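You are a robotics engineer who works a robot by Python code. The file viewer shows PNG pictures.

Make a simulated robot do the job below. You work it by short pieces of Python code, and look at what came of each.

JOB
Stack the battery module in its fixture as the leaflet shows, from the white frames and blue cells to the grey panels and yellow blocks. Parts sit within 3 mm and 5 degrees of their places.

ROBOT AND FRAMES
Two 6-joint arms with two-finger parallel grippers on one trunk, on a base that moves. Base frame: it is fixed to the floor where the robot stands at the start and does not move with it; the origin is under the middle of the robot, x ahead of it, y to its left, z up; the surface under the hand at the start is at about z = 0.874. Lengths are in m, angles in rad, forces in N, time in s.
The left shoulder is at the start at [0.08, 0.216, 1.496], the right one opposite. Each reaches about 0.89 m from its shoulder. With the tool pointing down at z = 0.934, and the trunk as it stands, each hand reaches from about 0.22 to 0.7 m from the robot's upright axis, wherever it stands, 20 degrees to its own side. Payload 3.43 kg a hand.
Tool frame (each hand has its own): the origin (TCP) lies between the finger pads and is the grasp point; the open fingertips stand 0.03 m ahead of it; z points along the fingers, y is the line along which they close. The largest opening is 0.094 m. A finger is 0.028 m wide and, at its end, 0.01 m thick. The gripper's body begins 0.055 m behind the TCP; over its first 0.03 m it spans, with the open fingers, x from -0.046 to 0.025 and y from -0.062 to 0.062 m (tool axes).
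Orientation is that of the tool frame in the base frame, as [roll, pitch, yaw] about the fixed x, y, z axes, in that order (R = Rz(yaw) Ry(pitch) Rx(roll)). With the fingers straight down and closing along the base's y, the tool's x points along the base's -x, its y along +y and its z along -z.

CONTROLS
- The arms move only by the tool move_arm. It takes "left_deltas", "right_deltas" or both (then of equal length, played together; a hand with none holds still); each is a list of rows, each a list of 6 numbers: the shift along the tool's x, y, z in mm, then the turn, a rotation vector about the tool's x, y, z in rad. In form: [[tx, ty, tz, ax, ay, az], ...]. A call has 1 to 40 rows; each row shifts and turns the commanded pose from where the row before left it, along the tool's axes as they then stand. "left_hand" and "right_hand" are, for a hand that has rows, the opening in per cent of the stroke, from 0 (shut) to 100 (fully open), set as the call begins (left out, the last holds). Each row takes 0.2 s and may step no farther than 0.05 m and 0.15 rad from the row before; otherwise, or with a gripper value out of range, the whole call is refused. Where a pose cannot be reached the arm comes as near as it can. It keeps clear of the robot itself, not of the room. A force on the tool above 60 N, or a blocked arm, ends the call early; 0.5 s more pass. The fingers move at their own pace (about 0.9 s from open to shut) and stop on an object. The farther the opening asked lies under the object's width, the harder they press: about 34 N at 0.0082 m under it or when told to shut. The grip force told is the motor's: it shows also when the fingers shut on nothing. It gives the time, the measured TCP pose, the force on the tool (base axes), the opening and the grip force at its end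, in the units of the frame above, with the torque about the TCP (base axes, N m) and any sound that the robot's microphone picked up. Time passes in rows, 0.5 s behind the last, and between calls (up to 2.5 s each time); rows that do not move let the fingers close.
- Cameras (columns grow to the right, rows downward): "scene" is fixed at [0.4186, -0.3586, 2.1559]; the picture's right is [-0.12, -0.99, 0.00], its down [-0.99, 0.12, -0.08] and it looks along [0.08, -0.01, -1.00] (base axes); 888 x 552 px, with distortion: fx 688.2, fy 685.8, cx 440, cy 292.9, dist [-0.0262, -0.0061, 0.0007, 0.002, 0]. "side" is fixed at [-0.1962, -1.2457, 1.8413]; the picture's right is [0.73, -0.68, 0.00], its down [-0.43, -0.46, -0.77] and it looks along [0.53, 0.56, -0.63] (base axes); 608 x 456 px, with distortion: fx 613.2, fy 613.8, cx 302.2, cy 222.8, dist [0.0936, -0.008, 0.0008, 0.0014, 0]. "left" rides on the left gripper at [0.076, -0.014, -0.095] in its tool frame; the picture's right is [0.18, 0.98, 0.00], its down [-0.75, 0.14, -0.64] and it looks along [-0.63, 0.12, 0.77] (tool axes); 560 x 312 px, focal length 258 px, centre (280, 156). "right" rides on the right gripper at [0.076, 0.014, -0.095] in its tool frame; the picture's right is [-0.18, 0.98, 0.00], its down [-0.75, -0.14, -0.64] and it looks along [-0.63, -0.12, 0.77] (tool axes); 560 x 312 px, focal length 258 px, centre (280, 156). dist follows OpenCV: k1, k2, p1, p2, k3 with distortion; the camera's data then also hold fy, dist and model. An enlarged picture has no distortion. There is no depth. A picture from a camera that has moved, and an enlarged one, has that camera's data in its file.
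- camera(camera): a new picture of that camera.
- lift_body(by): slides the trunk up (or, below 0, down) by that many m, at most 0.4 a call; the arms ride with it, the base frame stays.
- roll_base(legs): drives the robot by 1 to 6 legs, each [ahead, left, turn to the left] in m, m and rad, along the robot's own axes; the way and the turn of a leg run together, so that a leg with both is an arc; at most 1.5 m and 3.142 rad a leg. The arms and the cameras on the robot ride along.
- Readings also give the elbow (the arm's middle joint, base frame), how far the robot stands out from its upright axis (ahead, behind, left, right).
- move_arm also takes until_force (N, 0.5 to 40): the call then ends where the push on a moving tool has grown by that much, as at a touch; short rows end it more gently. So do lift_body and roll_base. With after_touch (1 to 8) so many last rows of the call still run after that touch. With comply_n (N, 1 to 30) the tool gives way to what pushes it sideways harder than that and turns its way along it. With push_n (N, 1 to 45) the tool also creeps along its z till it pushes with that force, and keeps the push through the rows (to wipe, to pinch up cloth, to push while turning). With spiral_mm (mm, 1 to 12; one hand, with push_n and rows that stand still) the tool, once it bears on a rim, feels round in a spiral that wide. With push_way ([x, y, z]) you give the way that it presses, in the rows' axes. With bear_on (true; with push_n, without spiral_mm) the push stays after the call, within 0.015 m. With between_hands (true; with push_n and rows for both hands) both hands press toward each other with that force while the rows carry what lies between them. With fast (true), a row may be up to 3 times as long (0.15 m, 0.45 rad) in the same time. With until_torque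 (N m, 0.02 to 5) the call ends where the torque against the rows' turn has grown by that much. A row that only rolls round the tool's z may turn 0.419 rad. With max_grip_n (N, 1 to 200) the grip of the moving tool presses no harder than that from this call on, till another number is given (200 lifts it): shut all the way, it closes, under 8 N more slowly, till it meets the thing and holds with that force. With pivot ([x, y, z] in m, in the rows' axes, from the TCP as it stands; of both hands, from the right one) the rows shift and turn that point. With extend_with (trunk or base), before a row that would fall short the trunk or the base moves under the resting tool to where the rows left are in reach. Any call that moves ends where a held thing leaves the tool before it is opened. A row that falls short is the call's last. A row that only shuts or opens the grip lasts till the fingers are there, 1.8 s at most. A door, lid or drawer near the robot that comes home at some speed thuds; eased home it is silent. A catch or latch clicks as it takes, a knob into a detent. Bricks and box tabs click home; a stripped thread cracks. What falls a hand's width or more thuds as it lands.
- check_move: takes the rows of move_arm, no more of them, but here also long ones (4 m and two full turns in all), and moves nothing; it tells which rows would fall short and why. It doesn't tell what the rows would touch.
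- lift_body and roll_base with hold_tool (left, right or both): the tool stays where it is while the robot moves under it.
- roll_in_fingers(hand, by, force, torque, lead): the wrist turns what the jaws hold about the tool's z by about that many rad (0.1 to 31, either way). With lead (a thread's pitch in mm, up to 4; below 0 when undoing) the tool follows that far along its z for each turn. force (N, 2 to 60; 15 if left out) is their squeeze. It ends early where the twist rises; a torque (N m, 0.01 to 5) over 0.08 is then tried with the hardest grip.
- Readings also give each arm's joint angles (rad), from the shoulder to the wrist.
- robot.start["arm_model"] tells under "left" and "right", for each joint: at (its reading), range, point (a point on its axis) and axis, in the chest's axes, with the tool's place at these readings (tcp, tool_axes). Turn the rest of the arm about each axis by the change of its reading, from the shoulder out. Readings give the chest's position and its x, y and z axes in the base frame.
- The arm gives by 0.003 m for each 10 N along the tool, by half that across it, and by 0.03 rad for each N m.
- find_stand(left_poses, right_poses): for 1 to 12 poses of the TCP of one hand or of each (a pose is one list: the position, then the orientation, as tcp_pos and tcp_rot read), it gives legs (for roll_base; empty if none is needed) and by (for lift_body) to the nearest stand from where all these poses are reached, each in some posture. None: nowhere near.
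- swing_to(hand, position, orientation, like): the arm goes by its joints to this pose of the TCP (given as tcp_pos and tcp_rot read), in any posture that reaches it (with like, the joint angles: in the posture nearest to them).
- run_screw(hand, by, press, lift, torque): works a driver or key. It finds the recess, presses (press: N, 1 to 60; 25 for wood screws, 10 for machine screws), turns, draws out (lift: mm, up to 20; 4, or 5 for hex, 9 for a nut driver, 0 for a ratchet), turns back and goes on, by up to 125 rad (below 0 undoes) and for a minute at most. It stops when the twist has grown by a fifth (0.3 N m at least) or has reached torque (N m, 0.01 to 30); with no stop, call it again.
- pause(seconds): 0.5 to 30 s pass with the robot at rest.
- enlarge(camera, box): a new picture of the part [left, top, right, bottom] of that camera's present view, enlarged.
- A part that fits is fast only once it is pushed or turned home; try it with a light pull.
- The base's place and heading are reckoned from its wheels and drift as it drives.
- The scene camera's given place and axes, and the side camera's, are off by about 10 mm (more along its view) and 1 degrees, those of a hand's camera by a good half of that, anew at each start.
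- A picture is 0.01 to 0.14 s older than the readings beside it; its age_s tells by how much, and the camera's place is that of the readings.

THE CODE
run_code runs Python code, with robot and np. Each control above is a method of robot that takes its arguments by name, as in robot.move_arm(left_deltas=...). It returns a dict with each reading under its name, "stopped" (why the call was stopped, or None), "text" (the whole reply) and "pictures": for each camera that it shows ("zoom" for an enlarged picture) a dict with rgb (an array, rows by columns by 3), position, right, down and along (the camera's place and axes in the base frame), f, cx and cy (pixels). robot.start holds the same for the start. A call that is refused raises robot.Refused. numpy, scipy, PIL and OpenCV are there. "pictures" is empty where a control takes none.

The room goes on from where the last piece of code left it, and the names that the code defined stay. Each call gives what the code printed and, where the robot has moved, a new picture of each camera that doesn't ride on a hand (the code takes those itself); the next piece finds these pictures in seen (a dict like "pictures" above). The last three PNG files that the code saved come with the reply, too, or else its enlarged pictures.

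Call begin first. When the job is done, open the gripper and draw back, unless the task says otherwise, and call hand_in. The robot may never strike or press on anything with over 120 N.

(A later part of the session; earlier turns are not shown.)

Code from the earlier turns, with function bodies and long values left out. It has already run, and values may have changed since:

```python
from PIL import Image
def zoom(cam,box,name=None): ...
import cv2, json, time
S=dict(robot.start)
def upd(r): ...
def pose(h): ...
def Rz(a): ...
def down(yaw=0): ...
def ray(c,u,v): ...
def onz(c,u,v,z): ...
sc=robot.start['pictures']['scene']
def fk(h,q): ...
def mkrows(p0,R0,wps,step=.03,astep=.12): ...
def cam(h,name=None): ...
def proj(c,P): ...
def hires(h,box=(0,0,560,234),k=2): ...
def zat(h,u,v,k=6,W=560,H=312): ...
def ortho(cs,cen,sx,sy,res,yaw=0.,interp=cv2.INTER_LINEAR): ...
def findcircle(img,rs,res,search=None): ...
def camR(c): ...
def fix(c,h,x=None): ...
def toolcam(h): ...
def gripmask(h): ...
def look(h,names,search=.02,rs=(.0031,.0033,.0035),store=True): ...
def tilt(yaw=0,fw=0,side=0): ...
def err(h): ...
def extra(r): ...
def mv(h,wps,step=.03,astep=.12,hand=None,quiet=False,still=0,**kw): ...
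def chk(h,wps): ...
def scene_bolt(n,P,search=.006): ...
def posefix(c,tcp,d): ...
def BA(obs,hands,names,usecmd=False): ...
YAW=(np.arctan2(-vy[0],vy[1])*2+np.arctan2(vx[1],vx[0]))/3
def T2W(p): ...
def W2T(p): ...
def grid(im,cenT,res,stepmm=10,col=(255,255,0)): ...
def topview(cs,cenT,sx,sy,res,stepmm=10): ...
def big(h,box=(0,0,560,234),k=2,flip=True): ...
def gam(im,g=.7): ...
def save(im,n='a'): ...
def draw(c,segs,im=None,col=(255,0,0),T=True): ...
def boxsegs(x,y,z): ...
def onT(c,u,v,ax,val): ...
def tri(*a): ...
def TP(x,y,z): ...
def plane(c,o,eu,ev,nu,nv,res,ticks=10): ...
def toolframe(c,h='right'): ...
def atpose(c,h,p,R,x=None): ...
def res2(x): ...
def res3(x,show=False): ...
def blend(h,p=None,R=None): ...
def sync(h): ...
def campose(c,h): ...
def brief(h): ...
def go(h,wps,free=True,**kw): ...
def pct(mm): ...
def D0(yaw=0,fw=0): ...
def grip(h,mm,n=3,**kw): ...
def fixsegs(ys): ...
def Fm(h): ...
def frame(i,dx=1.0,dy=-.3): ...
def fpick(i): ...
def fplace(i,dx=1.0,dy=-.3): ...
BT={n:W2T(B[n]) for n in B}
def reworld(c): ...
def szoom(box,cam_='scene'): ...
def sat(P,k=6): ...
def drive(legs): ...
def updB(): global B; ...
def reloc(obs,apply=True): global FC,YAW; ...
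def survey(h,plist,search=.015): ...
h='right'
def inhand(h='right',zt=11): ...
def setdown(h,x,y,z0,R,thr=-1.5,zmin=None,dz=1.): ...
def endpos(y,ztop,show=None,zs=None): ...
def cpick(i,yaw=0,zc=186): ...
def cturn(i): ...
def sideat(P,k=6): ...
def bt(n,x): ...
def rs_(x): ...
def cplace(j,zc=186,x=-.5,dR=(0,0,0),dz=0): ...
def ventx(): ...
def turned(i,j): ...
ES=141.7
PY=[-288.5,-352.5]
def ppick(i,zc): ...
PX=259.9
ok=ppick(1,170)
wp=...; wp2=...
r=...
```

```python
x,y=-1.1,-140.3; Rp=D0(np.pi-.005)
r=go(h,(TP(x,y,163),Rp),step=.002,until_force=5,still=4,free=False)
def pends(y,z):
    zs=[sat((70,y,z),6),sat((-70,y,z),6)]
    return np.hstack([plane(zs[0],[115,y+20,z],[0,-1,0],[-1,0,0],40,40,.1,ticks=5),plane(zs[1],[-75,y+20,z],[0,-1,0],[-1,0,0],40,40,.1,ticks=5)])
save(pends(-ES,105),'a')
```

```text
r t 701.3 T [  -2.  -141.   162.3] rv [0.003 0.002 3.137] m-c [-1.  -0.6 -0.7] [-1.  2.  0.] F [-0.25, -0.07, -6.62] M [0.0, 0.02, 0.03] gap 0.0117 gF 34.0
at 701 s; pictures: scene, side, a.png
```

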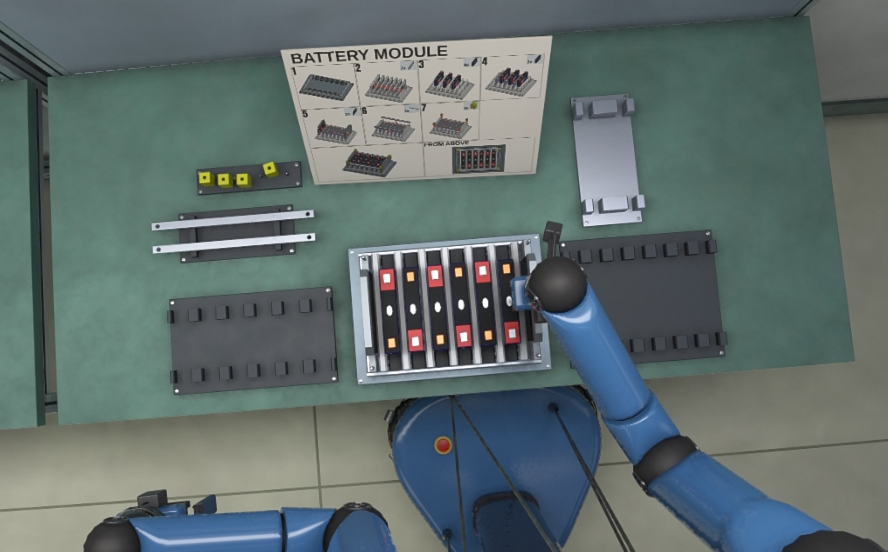

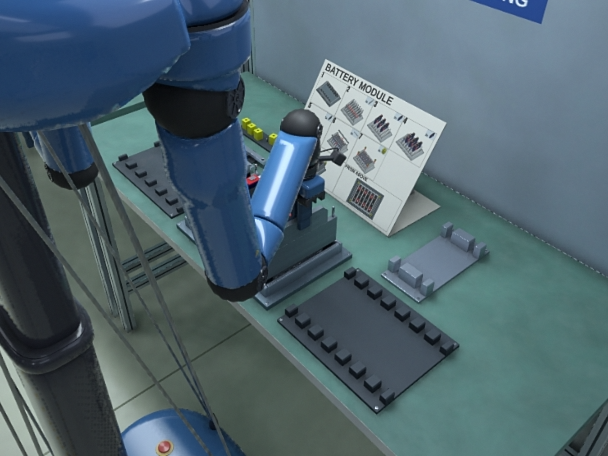

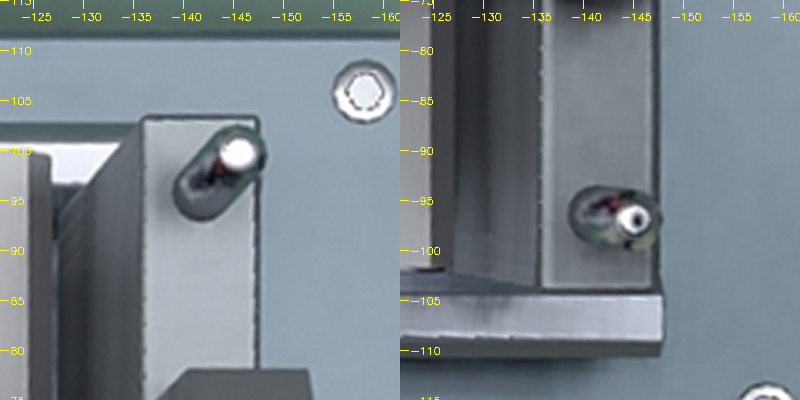

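```python
x=-.9
r=go(h,(TP(x,y,148),Rp),step=.0015,until_force=6,free=False,still=4)
if not r['bad']:
    r=go(h,(TP(x,y,130),Rp),step=.002,until_force=7,free=False,still=4)
    if not r['bad']:
        z=setdown(h,x,y,128,Rp,thr=-2)
        if z is not None:
            grip(h,24,4)
            go(h,(TP(x,y,155),Rp),step=.004,free=False,still=2)
            go(h,(TP(x,y,165),Rp),step=.02,still=2)
            wp=[(TP(0,-250,160),D0(2.6)),(TP(0,-330,160),D0(1.3)),(TP(30,-400,160),D0(0))]
            if chk(h,wp): go(h,wp,still=2)
            save(np.vstack([pends(ES,69.5),pends(-ES,69.5)]),'a')
            zoom('side',[170,150,370,310],'b')
```

```text
r t 704.5 T [  -1.7 -142.1  148.3] rv [0.    0.006 3.139] m-c [-0.9 -1.7  0.3] [-4.  0.  2.] F [1.17, -0.59, -6.69] M [-0.07, -0.07, 0.06] gap 0.0117 gF 33.9 
r t 707.3 T [  -2.  -141.5  129.2] rv [-0.002  0.004  3.14 ] m-c [-1.2 -1.1 -0.8] [-3. -1.  3.] F [1.19, -0.83, -6.21] M [-0.06, -0.13, 0.08] gap 0.0117 gF 34.3 
128 [ 1.2 -0.3 -6.1] | 127.0 [ 1.3 -0.3 -6.2] | 126.0 [ 1.7 -0.8 -2.7] | 125.0 [ 2.2 -1.   0.6] | 
r t 710.9 T [  -2.  -140.2  127.8] rv [0.002 0.004 3.14 ] m-c [-1.1  0.2  2.8] [-3.  1.  3.] F [2.12, -1.05, 0.61] M [-0.07, 0.04, 0.05] gap 0.0116 gF 33.9 
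r t 713.5 T [  -0.6 -140.8  126.1] rv [0.002 0.001 3.14 ] m-c [ 0.3 -0.5  1.1] [-1.  1.  3.] F [-0.15, -0.08, -0.8] M [-0.03, -0.01, -0.03] gap 0.0239 gF 0.1 
r t 715.6 T [  -2.3 -141.6  153.8] rv [0.002 0.001 3.14 ] m-c [-1.5 -1.2 -1.2] [-1.  1.  3.] F [-0.2, -0.12, 0.36] M [0.01, 0.02, -0.02] gap 0.0239 gF 0.1 
r t 716.3 T [  -1.3 -141.1  164.4] rv [0.002 0.001 3.14 ] m-c [-0.5 -0.8 -0.6] [-1.  1.  3.] F [0.07, -0.13, 0.45] M [0.02, -0.01, -0.02] gap 0.0239 gF 0.0 
every row is in reach
r t 722.2 T [  28.6 -400.4  159.4] rv [ 0.004 -0.002 -0.002] m-c [-1.4 -0.4 -0.6] [ 4. -2. -2.] F [0.22, -0.17, 0.34] M [-0.01, -0.01, 0.01] gap 0.0239 gF 0.0
at 722 s; pictures: scene, side, a.png, b.png
```

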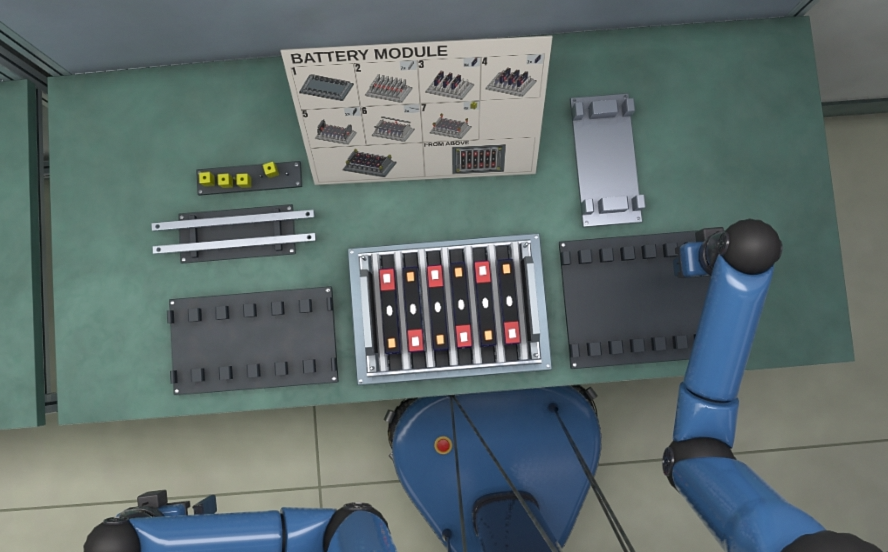

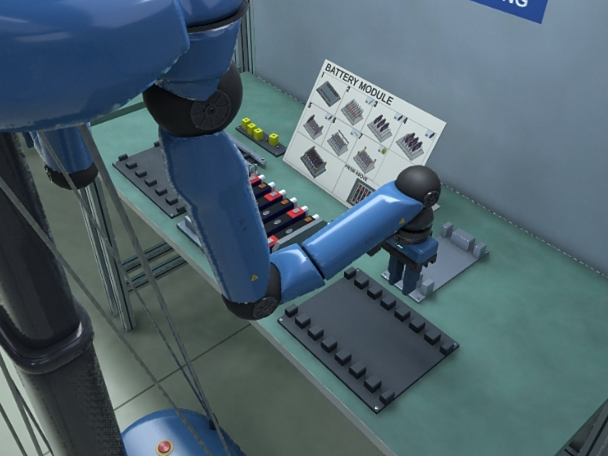

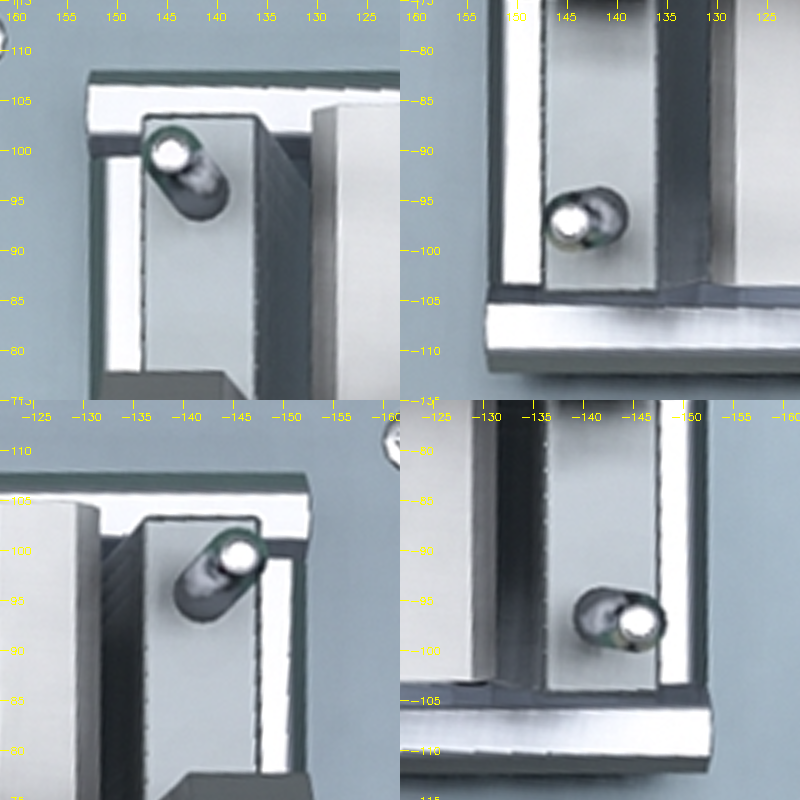

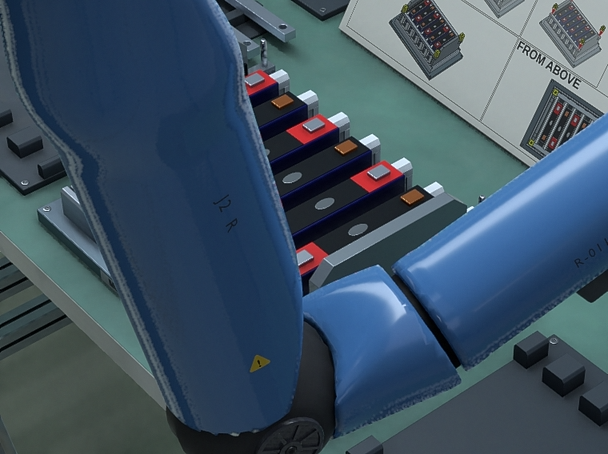

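```python
bs=szoom([225,155,330,262]); save(bs['rgb'],'a')
bd=szoom([190,105,292,180],'side'); save(gam(cv2.resize(bd['rgb'],None,fx=2,fy=2,interpolation=cv2.INTER_CUBIC)),'b')
bs2=szoom([140,160,250,268]); save(bs2['rgb'],'c')
```

```text
at 722 s; pictures: a.png, b.png, c.png
```

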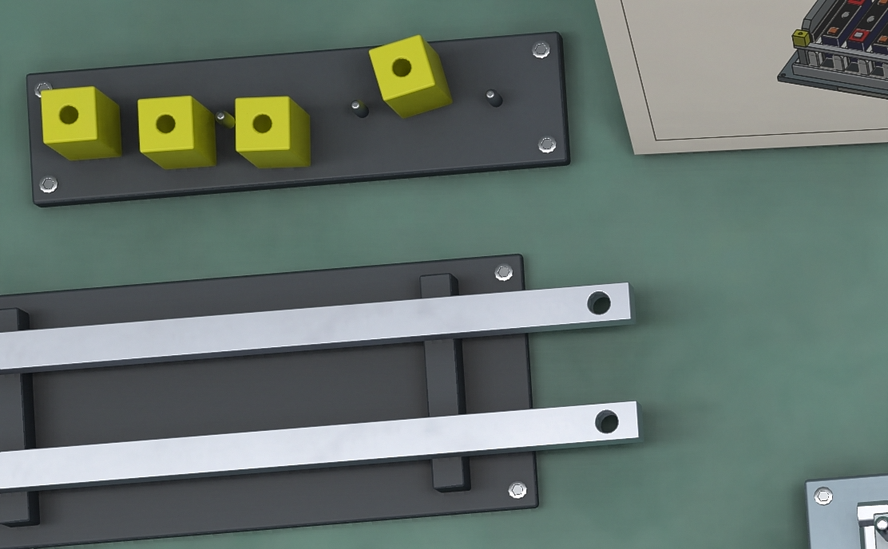

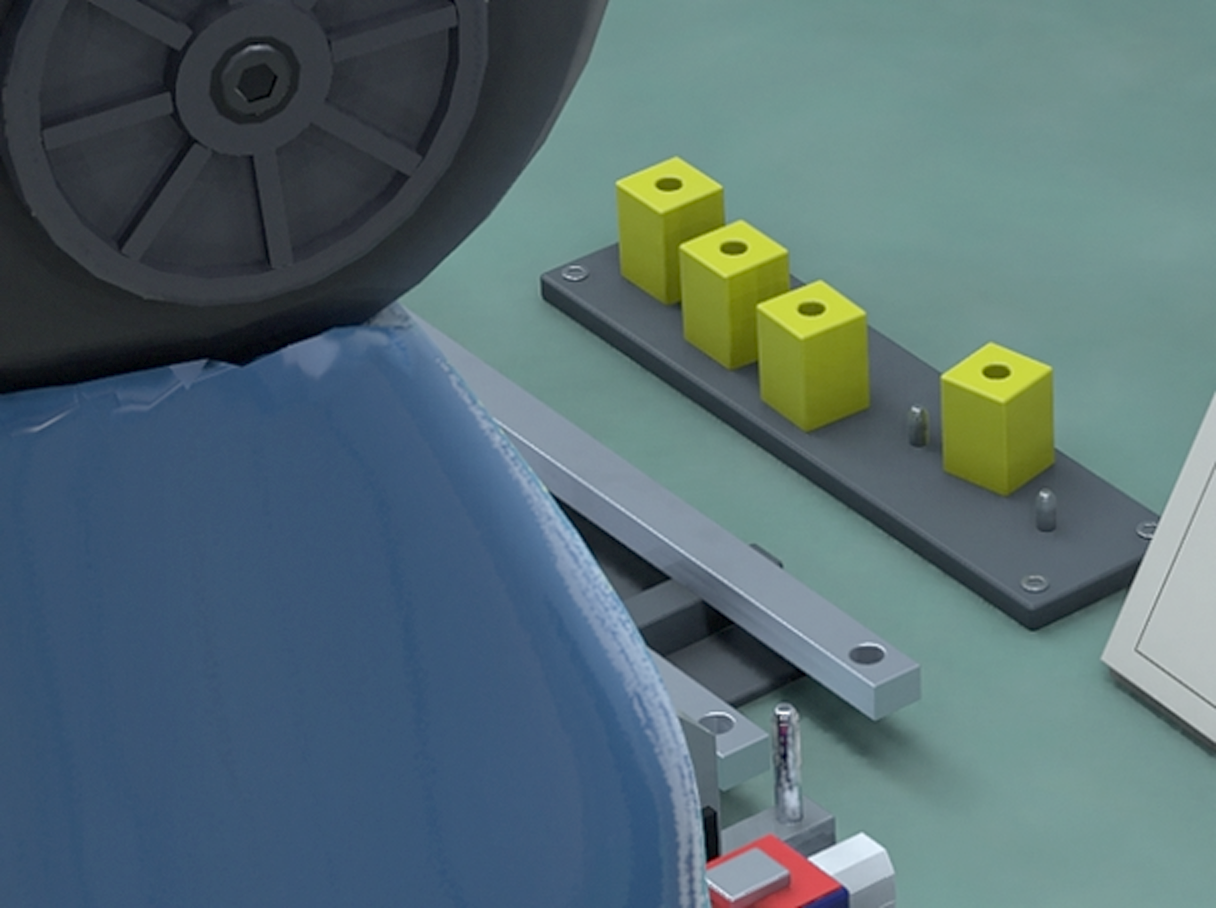

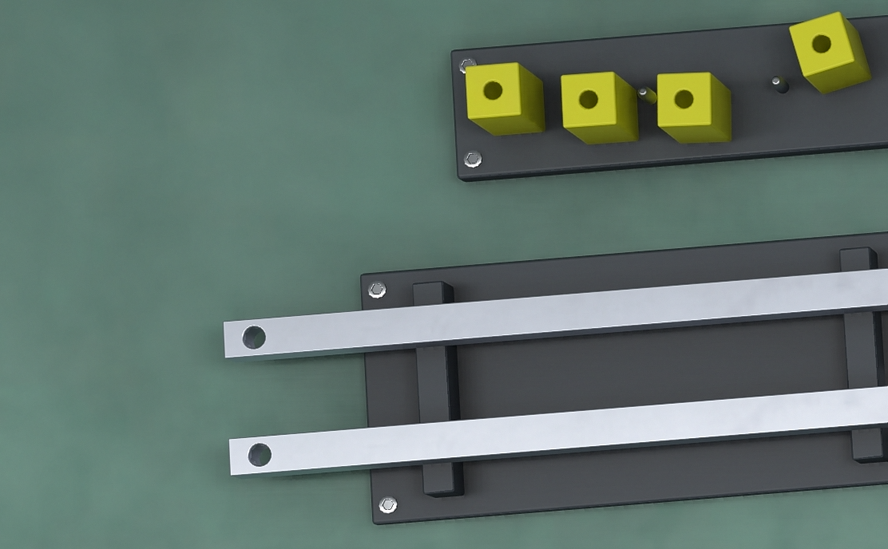

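```python
for n,(a,b) in dict(barFhole=((598.5,303),(867,654)),barNhole=((606.5,421.5),(717,723)),barFc1=((629,283),(920,666)),barFc2=((631,319),(875,684)),k1=((69,115),(669,184)),k2=((165,124),(734,248)),k3=((262,124),(812,309)),k4=((401.5,68),(996,372)),peg3=((356,104),(917,409)),peg4=((490,94),(1046,493)),kbolt=((547,145),(1034,583)),k3bot=((311,166),(868,406))).items():
    print(n,tri((bs,a[0]+.5,a[1]+.5),(bd,(b[0]+.5)/2,(b[1]+.5)/2)))
print(onT(bd,875.5/2,721.5/2,1,237.))
save(plane([bs,bs2],[310,560,12],[0,-1,0],[-1,0,0],340,190,.28),'a')
```

```text
barFhole (array([197.  , 248.69,  12.53]), [0.05, 0.05])
barNhole (array([153.16, 248.64,  12.5 ]), [0.03, 0.03])
barFc1 (array([203.52, 237.08,  12.35]), [0.04, 0.04])
barFc2 (array([190.09, 237.02,  13.19]), [0.08, 0.08])
k1 (array([279.9 , 435.24,  22.73]), [0.16, 0.16])
k2 (array([273.88, 400.45,  22.38]), [0.04, 0.04])
k3 (array([271.  , 365.03,  22.41]), [0.01, 0.01])
k4 (array([287.38, 312.91,  22.59]), [0.11, 0.11])
peg3 (array([280.12, 335.11,   4.36]), [0.36, 0.36])
peg4 (array([280.  , 285.09,   4.6 ]), [0.04, 0.04])
kbolt (array([261.44, 267.05,  -4.37]), [0.01, 0.01])
k3bot (array([265.19, 348.77,   3.78]), [7.79, 7.79])
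[189.7713 237.       3.0127]
at 722 s; pictures: a.png
```

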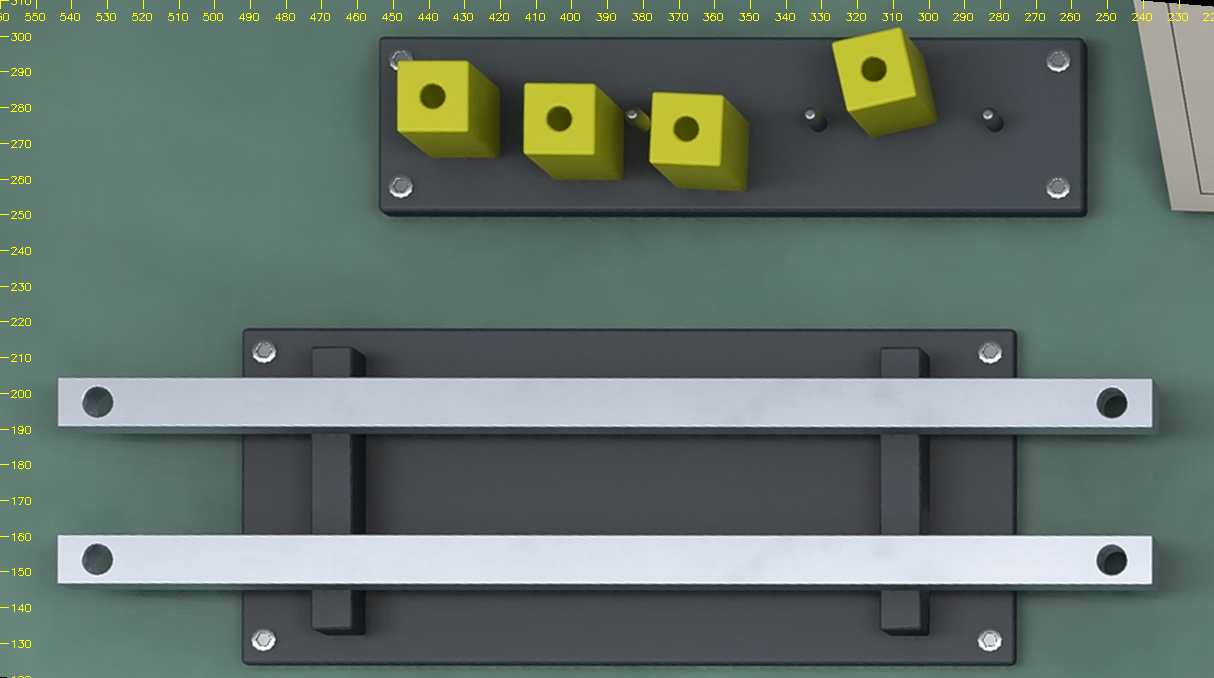

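```python
s2=reworld(fix(robot.start['pictures']['side'],'side'))
print('leg foot',onz(s2,128,330,0.),'table corner',onz(s2,66,138,.861))
s1=reworld(fix(sc,'scene'))
for uv in [(388,420),(400,403),(440,395),(500,390),(585,388),(600,400),(600,440)]: print(uv,onz(s1,*uv,.25)[:2]-np.array(S['robot x, y, heading'][:2]))
Image.fromarray(gam(cv2.resize(robot.start['pictures']['side']['rgb'][100:380,0:260],None,fx=3,fy=3,interpolation=cv2.INTER_CUBIC))).save('a.png')
print(S['stands out'])
```

```text
leg foot [0.3891 0.3313 0.    ] table corner [0.3645 0.3532 0.861 ]
(388, 420) [0.1643 0.2912]
(400, 403) [0.2064 0.253 ]
(440, 395) [0.215  0.1415]
(500, 390) [ 0.2087 -0.0234]
(585, 388) [ 0.186 -0.255]
(600, 400) [ 0.1485 -0.2913]
(600, 440) [ 0.0409 -0.2764]
[0.481, 0.388, 0.635, 0.354]
at 722 s; pictures: a.png
```

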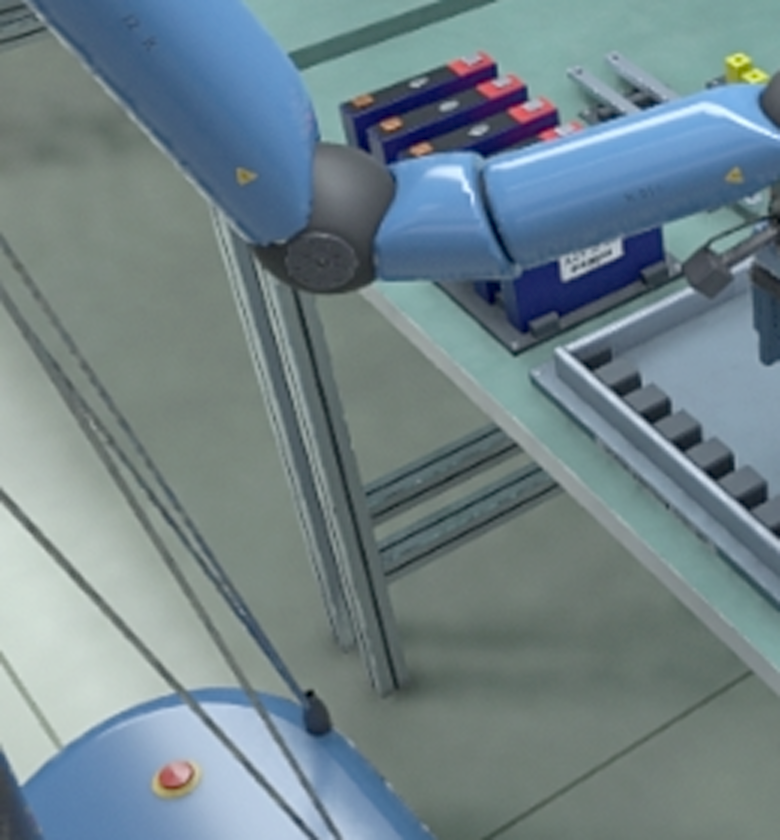

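```python
wp=[(TP(150,-400,165),D0()),(TP(150,-400,200),D0())]
if chk(h,wp):
    go(h,wp,hand=100,still=2)
    drive([[0,.3,0]])
    drive([[0.005,.3,0.014]])
    c=cam('left'); save(gam(c['rgb'][::-1,::-1].copy()),'a')
```

```text
every row is in reach
r t 724.3 T [ 149.6 -399.9  200.5] rv [0.003 0.002 0.001] m-c [-0.4  0.1  0.5] [3. 2. 1.] F [-0.26, 0.21, 0.61] M [0.0, 0.0, 0.02] gap 0.094 gF 0.1 
None [0.0744, -0.1777, -0.012]
[0.0744, -0.1775, -0.012] [0.0731, -0.1778, 1.5076]
r t 729.8 T [138.6 -94.8 200.1] rv [0.003 0.001 0.001] m-c [0. 0. 0.] [0. 0. 0.] F [0.01, 0.12, 0.02] M [0.06, 0.01, -0.05] gap 0.094 gF 0.1 
None [0.0798, 0.1221, 0.006]
[0.0798, 0.1218, 0.004] [0.0783, 0.1246, 1.5078]
r t 735.7 T [134.8 214.3 199. ] rv [0.003 0.003 0.013] m-c [0. 0. 0.] [0. 0. 0.] F [-0.03, 0.11, 0.09] M [-0.01, 0.02, -0.01] gap 0.094 gF 0.0
at 736 s; pictures: scene, side, a.png
```

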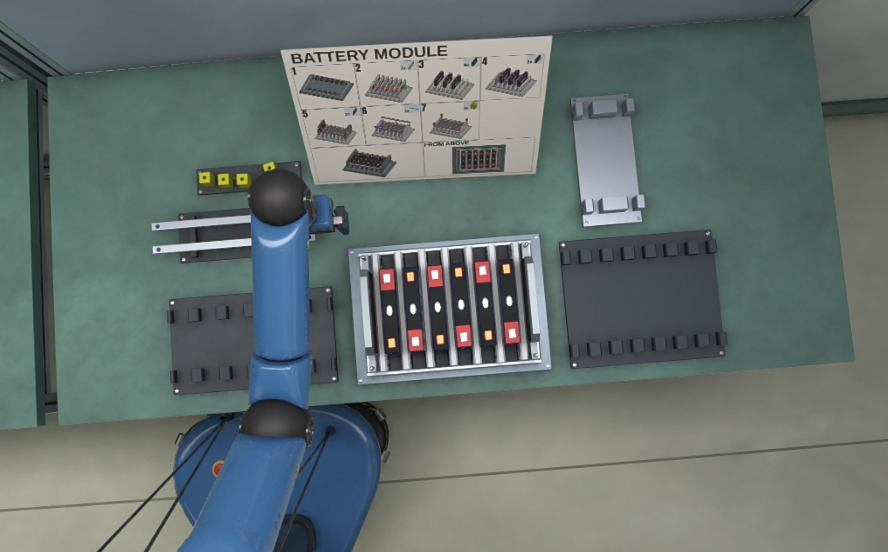

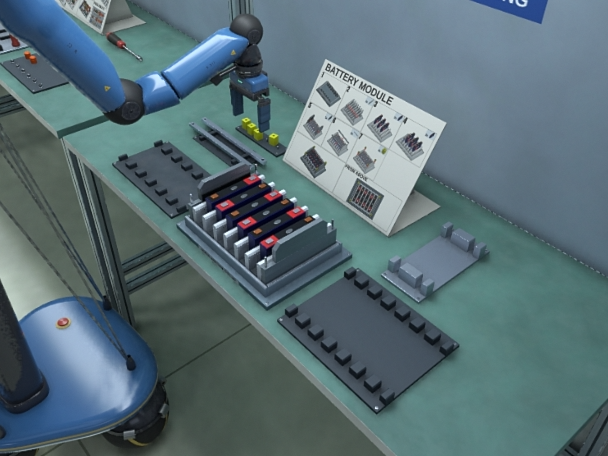

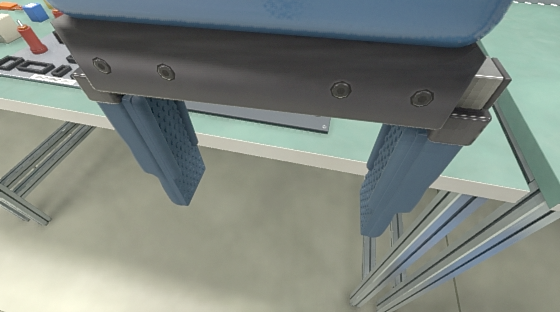

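```python
for n in BT:
    if n[0]=='k': BT[n]=bt(n,[0]*6+[0,.0015,0])
updB()
pl=[(TP(120,240,150),D0()),(TP(130,430,140),D0()),(TP(50,220,150),D0()),(TP(-110,220,150),D0()),(TP(-110,220,160),D0(-.6)),(TP(-110,-190,162),D0()),(TP(-20,-200,162),D0()),(TP(60,-120,165),D0(-.5))]
if chk('right',pl):
    ob=survey('right',pl); reloc(ob)
```

```text
every row is in reach
r t 736.8 T [118.7 240.9 151.4] rv [0.003 0.001 0.005] m-c [-1.3  1.   1.4] [3. 1. 5.] F [0.11, 0.26, -0.25] M [0.01, 0.0, 0.0] gap 0.094 gF 0.2 
    [('fFL', 3.2, [-2.6, 2.1]), ('bFL', 0.8, [2.1, 9.5]), ('bFR', 0.9, [2.0, -7.8]), ('bNR', 3.4, [-2.8, 2.2]), ('kFR', 3.5, [-2.9, 2.8]), ('kNR', 3.1, [-3.0, 2.7]), ('kNL', 3.4, [-3.7, 1.7])]
r t 738.9 T [131.9 427.7 138.7] rv [-0.001 -0.005 -0.003] m-c [ 1.8 -2.3 -1.3] [-1. -5. -3.] F [-0.28, 0.51, 0.06] M [-0.04, -0.02, -0.02] gap 0.094 gF 0.2 
    [('fFL', 3.3, [-0.4, 1.6]), ('cFR', 2.7, [-0.7, 1.3]), ('bFL', 1.2, [-10.4, 7.7]), ('bNR', 3.5, [-0.6, 2.6]), ('bNL', 3.3, [-1.2, 2.3]), ('kNL', 3.3, [-1.2, 3.0])]
r t 741.2 T [ 51.  219.8 149. ] rv [-0.002  0.    -0.003] m-c [ 1.  -0.2 -1. ] [-2.  0. -3.] F [-0.19, -0.46, -0.33] M [0.02, -0.03, -0.02] gap 0.094 gF 0.0 
    [('fFL', 2.9, [-0.5, 3.5]), ('cFR', 3.4, [0.1, 3.2]), ('bFL', 0.8, [-13.9, 0.3]), ('bFR', 0.7, [-14.1, -2.7]), ('bNR', 3.4, [-0.7, 2.9]), ('kFR', 3.3, [-2.0, 3.1]), ('kNR', 3.0, [-1.8, 3.1]), ('kNL', 3.3, [-2.2, 1.0])]
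r t 743.1 T [-109.9  219.6  148.1] rv [-0.002  0.    -0.003] m-c [ 0.  -0.4 -1.9] [-2.  0. -3.] F [-0.11, -0.52, -0.42] M [-0.01, -0.03, 0.0] gap 0.094 gF 0.1 
    [('fFL', 2.4, [-2.7, 3.6]), ('fNL', 3.4, [-1.3, 3.8]), ('cFR', 3.1, [-1.0, 3.4]), ('cNR', 3.4, [-0.8, 3.4]), ('cFL', 3.2, [-0.8, 3.2]), ('bNR', 3.6, [-2.0, 3.4])]
r t 744.8 T [-110.5  219.1  162.2] rv [-0.003  0.001 -0.598] m-c [-0.6 -0.9  2.2] [-2.  2.  2.] F [0.13, 0.16, -0.29] M [-0.02, 0.0, -0.01] gap 0.094 gF 0.0 
    [('fNL', 3.6, [-1.4, 4.0]), ('cNR', 3.7, [-1.2, 3.2]), ('bNR', 3.7, [-3.8, 3.5])]
r t 748.4 T [-111.2 -191.7  162.3] rv [-0.002 -0.001 -0.005] m-c [-1.3 -1.7  0.3] [-2. -1. -5.] F [-0.21, -0.07, 0.16] M [-0.05, -0.04, -0.01] gap 0.094 gF 0.0 
    [('fFR', 2.5, [-2.5, 3.0]), ('fNR', 3.3, [-2.3, 3.4]), ('rFL', 1.5, [0.7, 7.3]), ('rNL', 3.7, [-1.9, 3.4]), ('rNR', 3.7, [-1.8, 2.4]), ('pNL', 3.4, [-0.7, 2.7])]
r t 750.1 T [ -21.8 -200.1  161.6] rv [-0.     0.002 -0.   ] m-c [-1.8 -0.1 -0.4] [-0.  2. -0.] F [0.38, -0.02, -0.05] M [-0.02, -0.02, -0.03] gap 0.094 gF 0.0 
    [('fFR', 2.8, [-1.2, 4.0]), ('rFL', 1.8, [-1.3, 3.7]), ('pNL', 3.4, [-0.5, 3.4])]
r t 752.1 T [  58.9 -117.9  165. ] rv [ 0.003  0.001 -0.501] m-c [-1.1  2.1  0. ] [ 3.  0. -1.] F [0.18, 0.13, -0.19] M [0.0, -0.03, -0.01] gap 0.094 gF 0.2 
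    [('fFR', 1.5, [7.5, 6.8]), ('rFL', 3.3, [-0.8, 3.0]), ('pNL', 3.2, [-0.1, 2.3])]
reloc [-1.03  3.21 -0.37  0.03] sd [0.34 0.3  0.32 0.75] n 34
at 752 s; pictures: scene, side, 869_zoom.png, 870_zoom.png, 871_zoom.png
```

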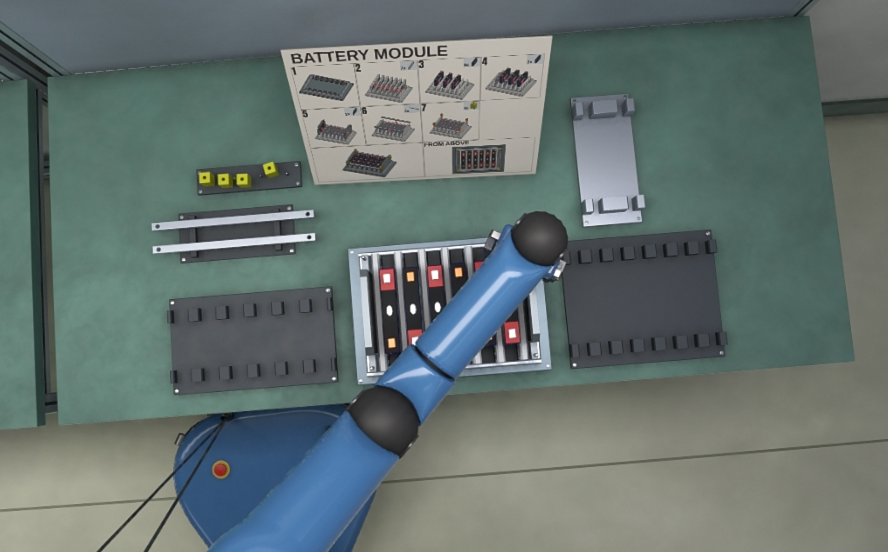

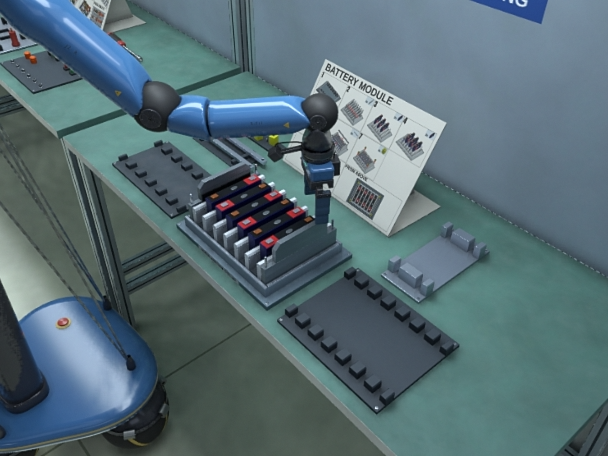

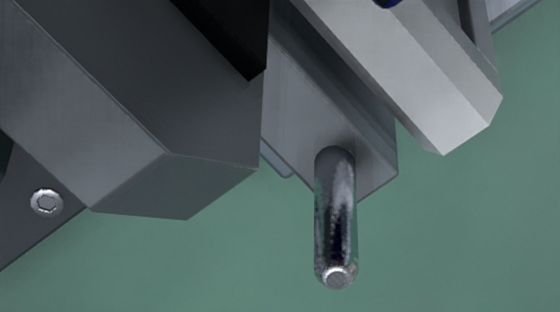

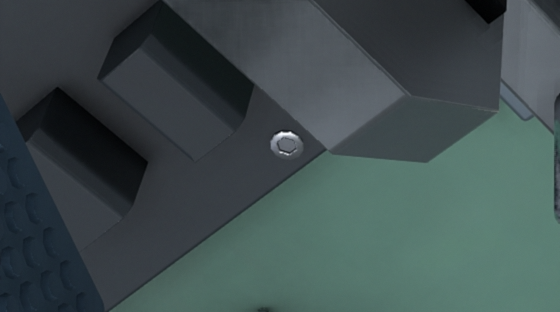

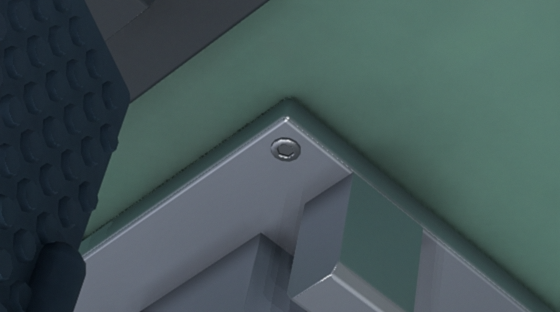

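```python
BX=[153.2,197.3]; BYc=390.6; RB=lambda d=0: D0(-np.pi/2+d)
wp=[(TP(130,0,170),D0(-.8)),(TP(150,250,165),RB()),(TP(BX[0],BYc,120),RB())]
if chk(h,wp+[(TP(BX[0],BYc,33),RB()),(TP(BX[0],BYc,145),RB()),(TP(-110,BYc,145),RB()),(TP(-110,0,145),RB()),(TP(-96,0,98),RB())]):
    r=go(h,wp,hand=pct(28),still=2)
    r=go(h,(TP(BX[0],BYc,55),RB()),step=.012,still=3)
    v=big(h,(140,0,420,234),3)
    save(gam(plane(v,[BX[0]+35,470,12.5],[0,-1,0],[-1,0,0],240,70,.2)),'a')
```

```text
every row is in reach
r t 756.5 T [152.2 389.4 118.5] rv [ 0.002  0.003 -1.571] m-c [-1.  -1.1 -1.5] [ 3.  0. -0.] F [0.14, 0.69, -0.61] M [-0.01, -0.02, 0.0] gap 0.0287 gF 0.1 
r t 758.4 T [151.1 391.4  52.7] rv [ 0.002  0.003 -1.571] m-c [-2.   0.9 -2.3] [ 3.  0. -0.] F [0.0, -0.12, -0.29] M [0.0, 0.0, -0.04] gap 0.0287 gF 0.0
at 758 s; pictures: scene, side, a.png
```

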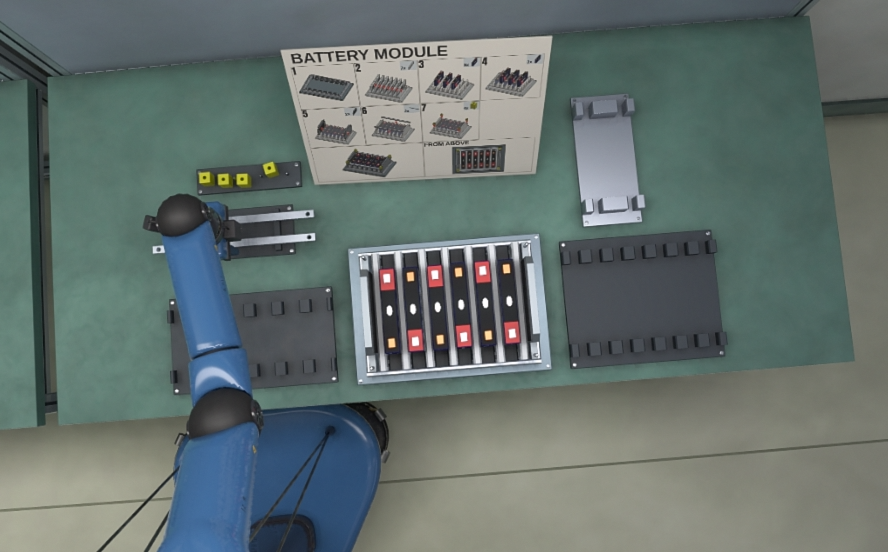

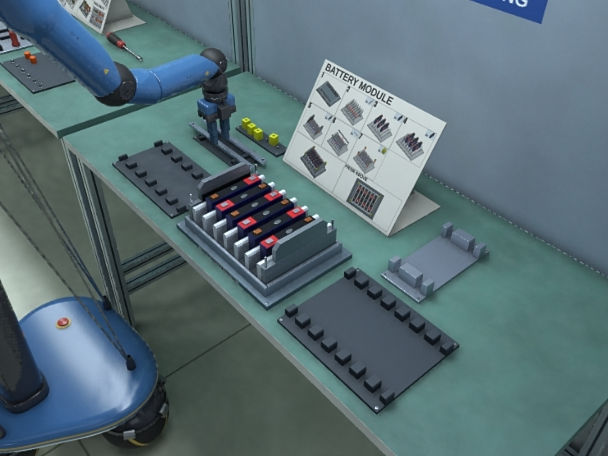

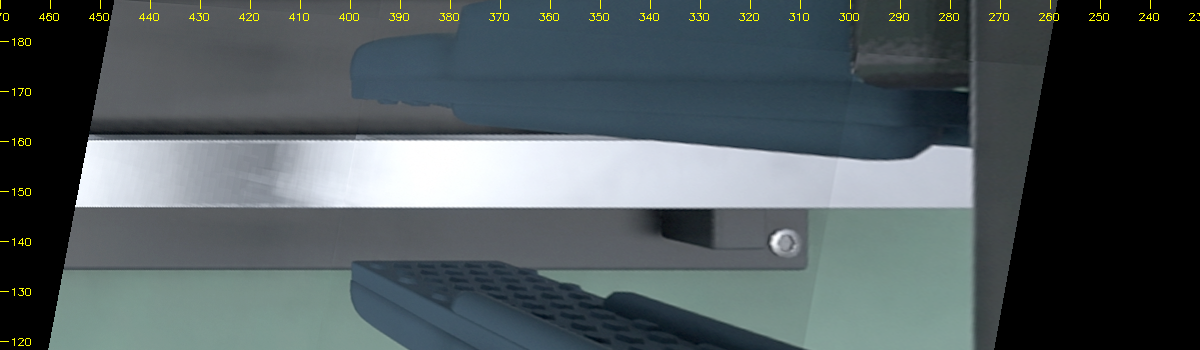

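```python
def bpick(i):
    go(h,(TP(BX[i],BYc,50),RB()),step=.004,still=3)
    r=go(h,(TP(BX[i],BYc,34.3),RB()),step=.003,until_force=5,still=3)
    if r['bad']: return False
    grip(h,0,5,max_grip_n=200)
    if not .011<S[h+'_finger_gap']<.015: return False
    r=go(h,(TP(BX[i],BYc,50),RB()),step=.003,free=False,still=5)
    return not r['bad']
ok=bpick(0); print(ok)
if ok:
    r=go(h,[(TP(BX[0],BYc,145),RB()),(TP(-110,BYc,145),RB())],step=.02,still=3)
    zoom('side',[80,100,260,235],'a')
```

```text
r t 759.5 T [153.6 390.9  48.8] rv [ 0.002  0.003 -1.571] m-c [ 0.4  0.3 -1.2] [ 3.  0. -0.] F [0.01, 0.06, -0.37] M [-0.01, -0.01, 0.02] gap 0.0287 gF 0.1 
r t 761.5 T [153.6 389.9  32.8] rv [ 0.002  0.003 -1.571] m-c [ 0.4 -0.7 -1.5] [ 3.  0. -0.] F [0.2, -0.22, 0.04] M [0.0, 0.02, 0.02] gap 0.0287 gF 0.1 
r t 763.1 T [154.  389.3  33.8] rv [ 0.002  0.003 -1.571] m-c [ 0.7 -1.2 -0.3] [ 3.  0. -0.] F [0.01, 0.0, 0.11] M [-0.12, 0.03, 0.01] gap 0.013 gF 34.3 
r t 765.4 T [152.9 390.3  48.2] rv [ 0.002  0.003 -1.571] m-c [-0.3 -0.3 -1.8] [ 3.  0. -0.] F [0.13, -0.08, -1.1] M [-0.01, -0.01, 0.0] gap 0.013 gF 34.2 
True
r t 769.9 T [-110.9  389.5  144.3] rv [ 0.002  0.003 -1.571] m-c [-1.  -1.1 -0.7] [ 3.  0. -0.] F [-0.22, 0.0, -1.24] M [-0.03, -0.01, 0.01] gap 0.013 gF 34.2
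at 770 s; pictures: scene, side, a.png
```

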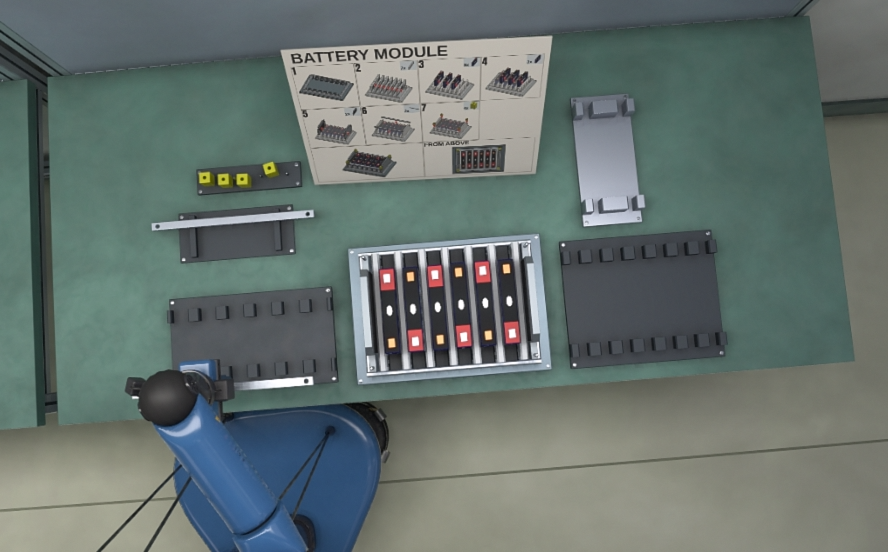

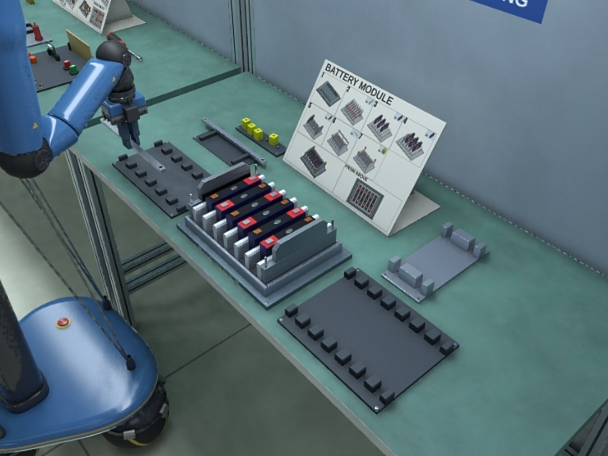

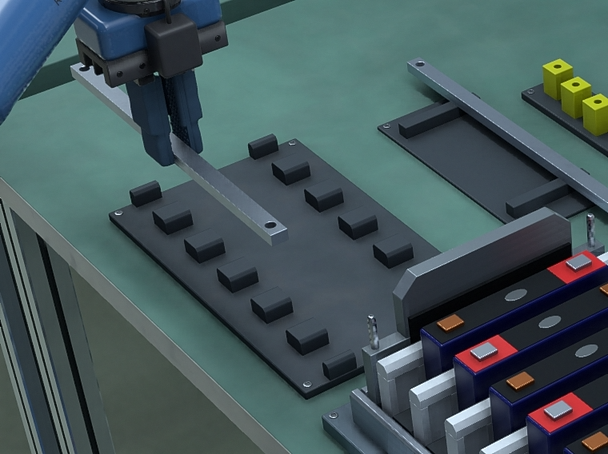

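```python
def circ(c,P,rs,search=3.,res=.1,size=None):
    size=size or 2*(search+max(rs))+4
    im,w=ortho(c,TP(*P),size/1000,size/1000,res/1000,YAW)
    b=findcircle(im,[r/1000 for r in rs],res/1000,search/1000)
    Q=W2T(w(b[1],b[2]))*1000; im=im.copy(); cv2.circle(im,(int(round(b[1]*16)),int(round(b[2]*16))),int(b[3]*1000/res*16),(255,0,0),1,cv2.LINE_AA,4)
    return Q,b[0],b[3]*1000,im
PIN={}; ims=[]
for n,(x,y) in dict(NL=(-96.3,141.7),NR=(-96.4,-142),FL=(96,141.7),FR=(95.8,-142)).items():
    Q,s_,r_,im=circ(sat((x,y,97)),(x,y,97.3),(1.5,1.7,1.9),2.,.05,14); PIN[n]=Q; ims.append(im); print(n,Q.round(2),round(s_,1),r_)
save(np.hstack(ims),'a')
r=go(h,[(TP(-110,0,145),RB())],step=.02,still=2)
r=go(h,[(TP(-96.3,0,143),RB()),(TP(-96.3,0,134),RB())],step=.004,still=4)
def holes(row,ztop):
    out=[];ims=[]
    for e in 'LR':
        p=PIN[row+e]; Q,s_,r_,im=circ(sat((p[0],p[1],ztop)),(p[0],p[1],ztop),(4.1,4.25,4.4),5.,.07,24); ims.append(im); out.append((Q-p)[:2]); print(row+e,(Q-p)[:2].round(2),round(s_,1),r_)
    save(np.hstack(ims),'b')
    d=(out[0]+out[1])/2; a=-(out[0][0]-out[1][0])/283.7; print('offset',d.round(2),'yaw',round(a*1000,1)); return d,a
d,a=holes('N',113.2)
```

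```text
NL [-96.47 141.68  97.3 ] 3.8 1.9
NR [ -96.41 -142.     97.3 ] 3.6 1.9
FL [ 95.68 141.8   97.3 ] 3.5 1.5
FR [  95.75 -141.82   97.3 ] 3.6 1.7
r t 774.8 T [-111.8    0.1  146.6] rv [-0.004 -0.001 -1.569] m-c [-1.8  0.2  1.6] [-3.  2.  2.] F [0.07, -0.3, -0.92] M [-0.02, -0.01, 0.0] gap 0.013 gF 34.1 
r t 777.1 T [-96.7  -0.5 133.7] rv [-0.004 -0.001 -1.569] m-c [-0.4 -0.4 -0.3] [-3.  2.  2.] F [0.23, 0.17, -1.29] M [-0.01, -0.03, 0.01] gap 0.013 gF 34.4 
NL [ 1.37 -0.45] 3.9 4.4
NR [ 1.56 -0.31] 3.9 4.4
offset [ 1.46 -0.38] yaw 0.7
at 777 s; pictures: scene, side, a.png, b.png
```

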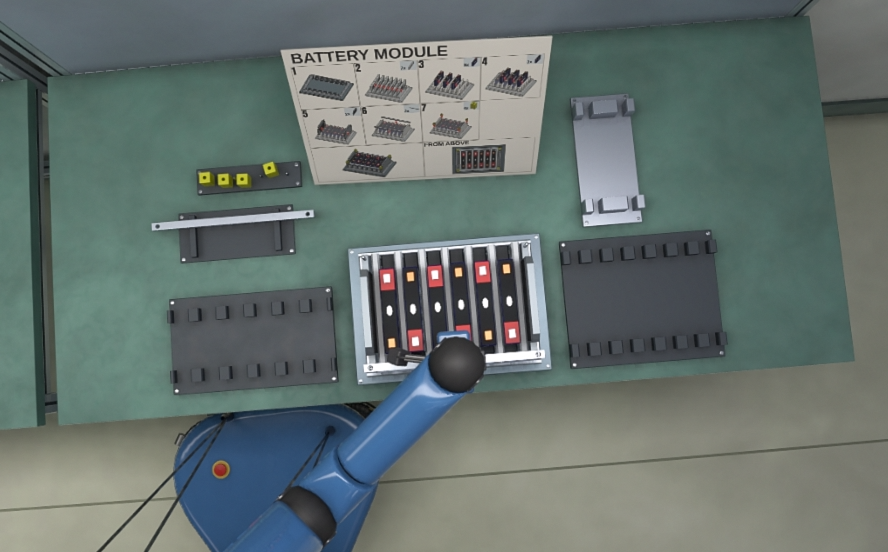

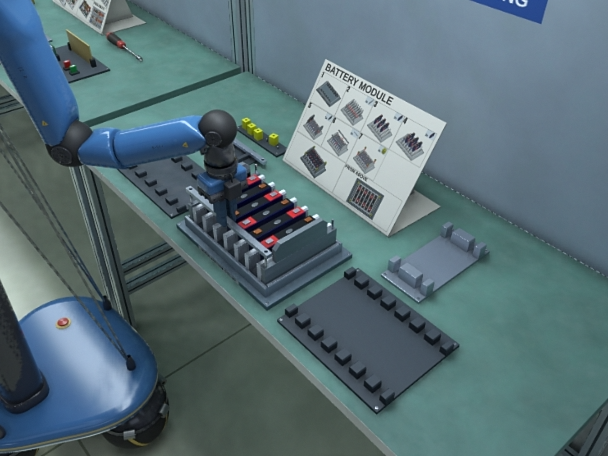

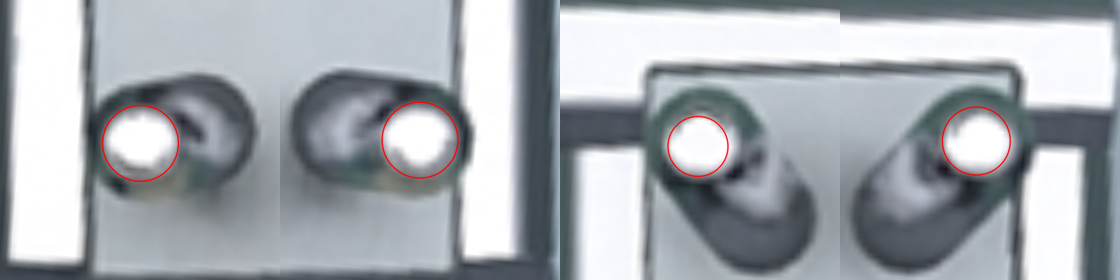

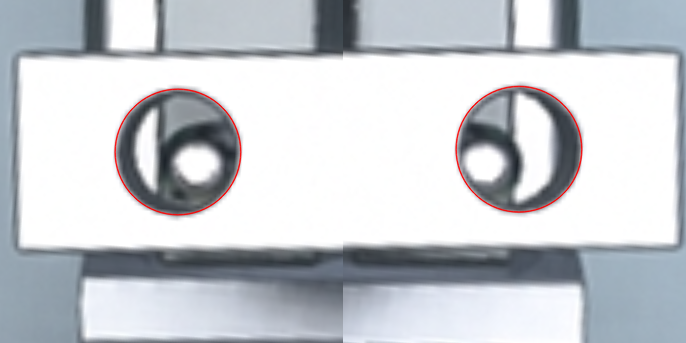

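```python
def bplace(row,x,y,yaw=0.):
    for k in range(4):
        r=go(h,(TP(x,y,132),RB(yaw)),step=.002,still=4,free=False)
        d,a=holes(row,111.2)
        if np.abs(d).max()>4: return False
        if np.abs(d).max()<.5 and abs(a)<.003: break
        x-=d[0]*.9; y-=d[1]*.9; yaw-=a*.8
    else: return False
    r=go(h,(TP(x,y,120),RB(yaw)),step=.001,until_force=3,free=False,still=4)
    if r['bad']: return False
    r=go(h,(TP(x,y,103),RB(yaw)),step=.002,until_force=4,free=False,still=4)
    if r['bad']: return False
    z=setdown(h,x,y,101.5,RB(yaw),thr=.5,zmin=96.5)
    if z is None: return False
    grip(h,18,4)
    r=go(h,(TP(x,y,130),RB(yaw)),step=.004,free=False,still=2)
    r=go(h,(TP(x,y,160),RB(yaw)),step=.015,still=2)
    return not r['bad']
print(bplace('N',-96.3-d[0],-d[1]))
```

```text
r t 778.4 T [-97.1   0.3 132.3] rv [-0.004 -0.001 -1.569] m-c [ 0.6 -0.1  0.3] [-3.  2.  2.] F [-0.09, -0.11, -1.15] M [0.03, 0.02, -0.02] gap 0.013 gF 34.4 
NL [0.73 0.53] 3.9 4.4
NR [0.92 0.68] 3.9 4.4
offset [0.82 0.6 ] yaw 0.7
r t 779.5 T [-97.7   0.1 131.6] rv [-0.004 -0.001 -1.569] m-c [ 0.8  0.2 -0.4] [-3.  2.  2.] F [-0.08, 0.06, -0.97] M [0.02, 0.04, -0.01] gap 0.013 gF 34.0 
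NL [-0.2  -0.47] 3.9 4.4
NR [-0.02 -0.19] 3.9 4.4
offset [-0.11 -0.33] yaw 0.6
r t 782.9 T [-99.    1.4 119.6] rv [-0.004 -0.001 -1.569] m-c [-0.4  1.6 -0.4] [-3.  2.  2.] F [0.01, -0.18, -1.16] M [0.0, 0.0, 0.05] gap 0.013 gF 34.1 
r t 785.7 T [-97.8  -0.4 104. ] rv [-0.004 -0.001 -1.569] m-c [ 0.7 -0.3  1. ] [-3.  2.  2.] F [0.12, -0.1, -1.28] M [0.0, -0.02, -0.03] gap 0.013 gF 33.9 
101.5 [ 0.4  0.4 -1. ] | 100.5 [-0.3  0.2 -0.6] | 99.5 [-0.6 -0.1  2.4] | 
r t 788.4 T [-99.2   0.3 102.7] rv [ 0.001  0.    -1.569] m-c [-0.7  0.5  3.2] [ 1. -1.  2.] F [-0.58, -0.05, 2.44] M [0.16, -0.01, -0.01] gap 0.013 gF 33.7 
r t 790.0 T [-98.6  -0.2  98.7] rv [ 0.001  0.    -1.569] m-c [-0.1 -0.1 -0.8] [ 1. -1.  2.] F [-0.11, 0.24, 1.32] M [0.03, -0.01, 0.01] gap 0.0183 gF 0.1 
r t 792.1 T [-98.2  -0.1 129.4] rv [ 0.001  0.    -1.569] m-c [ 0.3  0.  -0.6] [ 1. -1.  2.] F [-0.03, -0.09, -0.32] M [-0.04, 0.04, 0.02] gap 0.0183 gF 0.0 
r t 793.0 T [-99.3  -1.4 160.2] rv [ 0.001  0.    -1.569] m-c [-0.8 -1.2  0.2] [ 1. -1.  2.] F [-0.1, 0.14, 0.34] M [-0.02, -0.03, 0.02] gap 0.0183 gF 0.0 
True
at 793 s; pictures: scene, side, b.png
```

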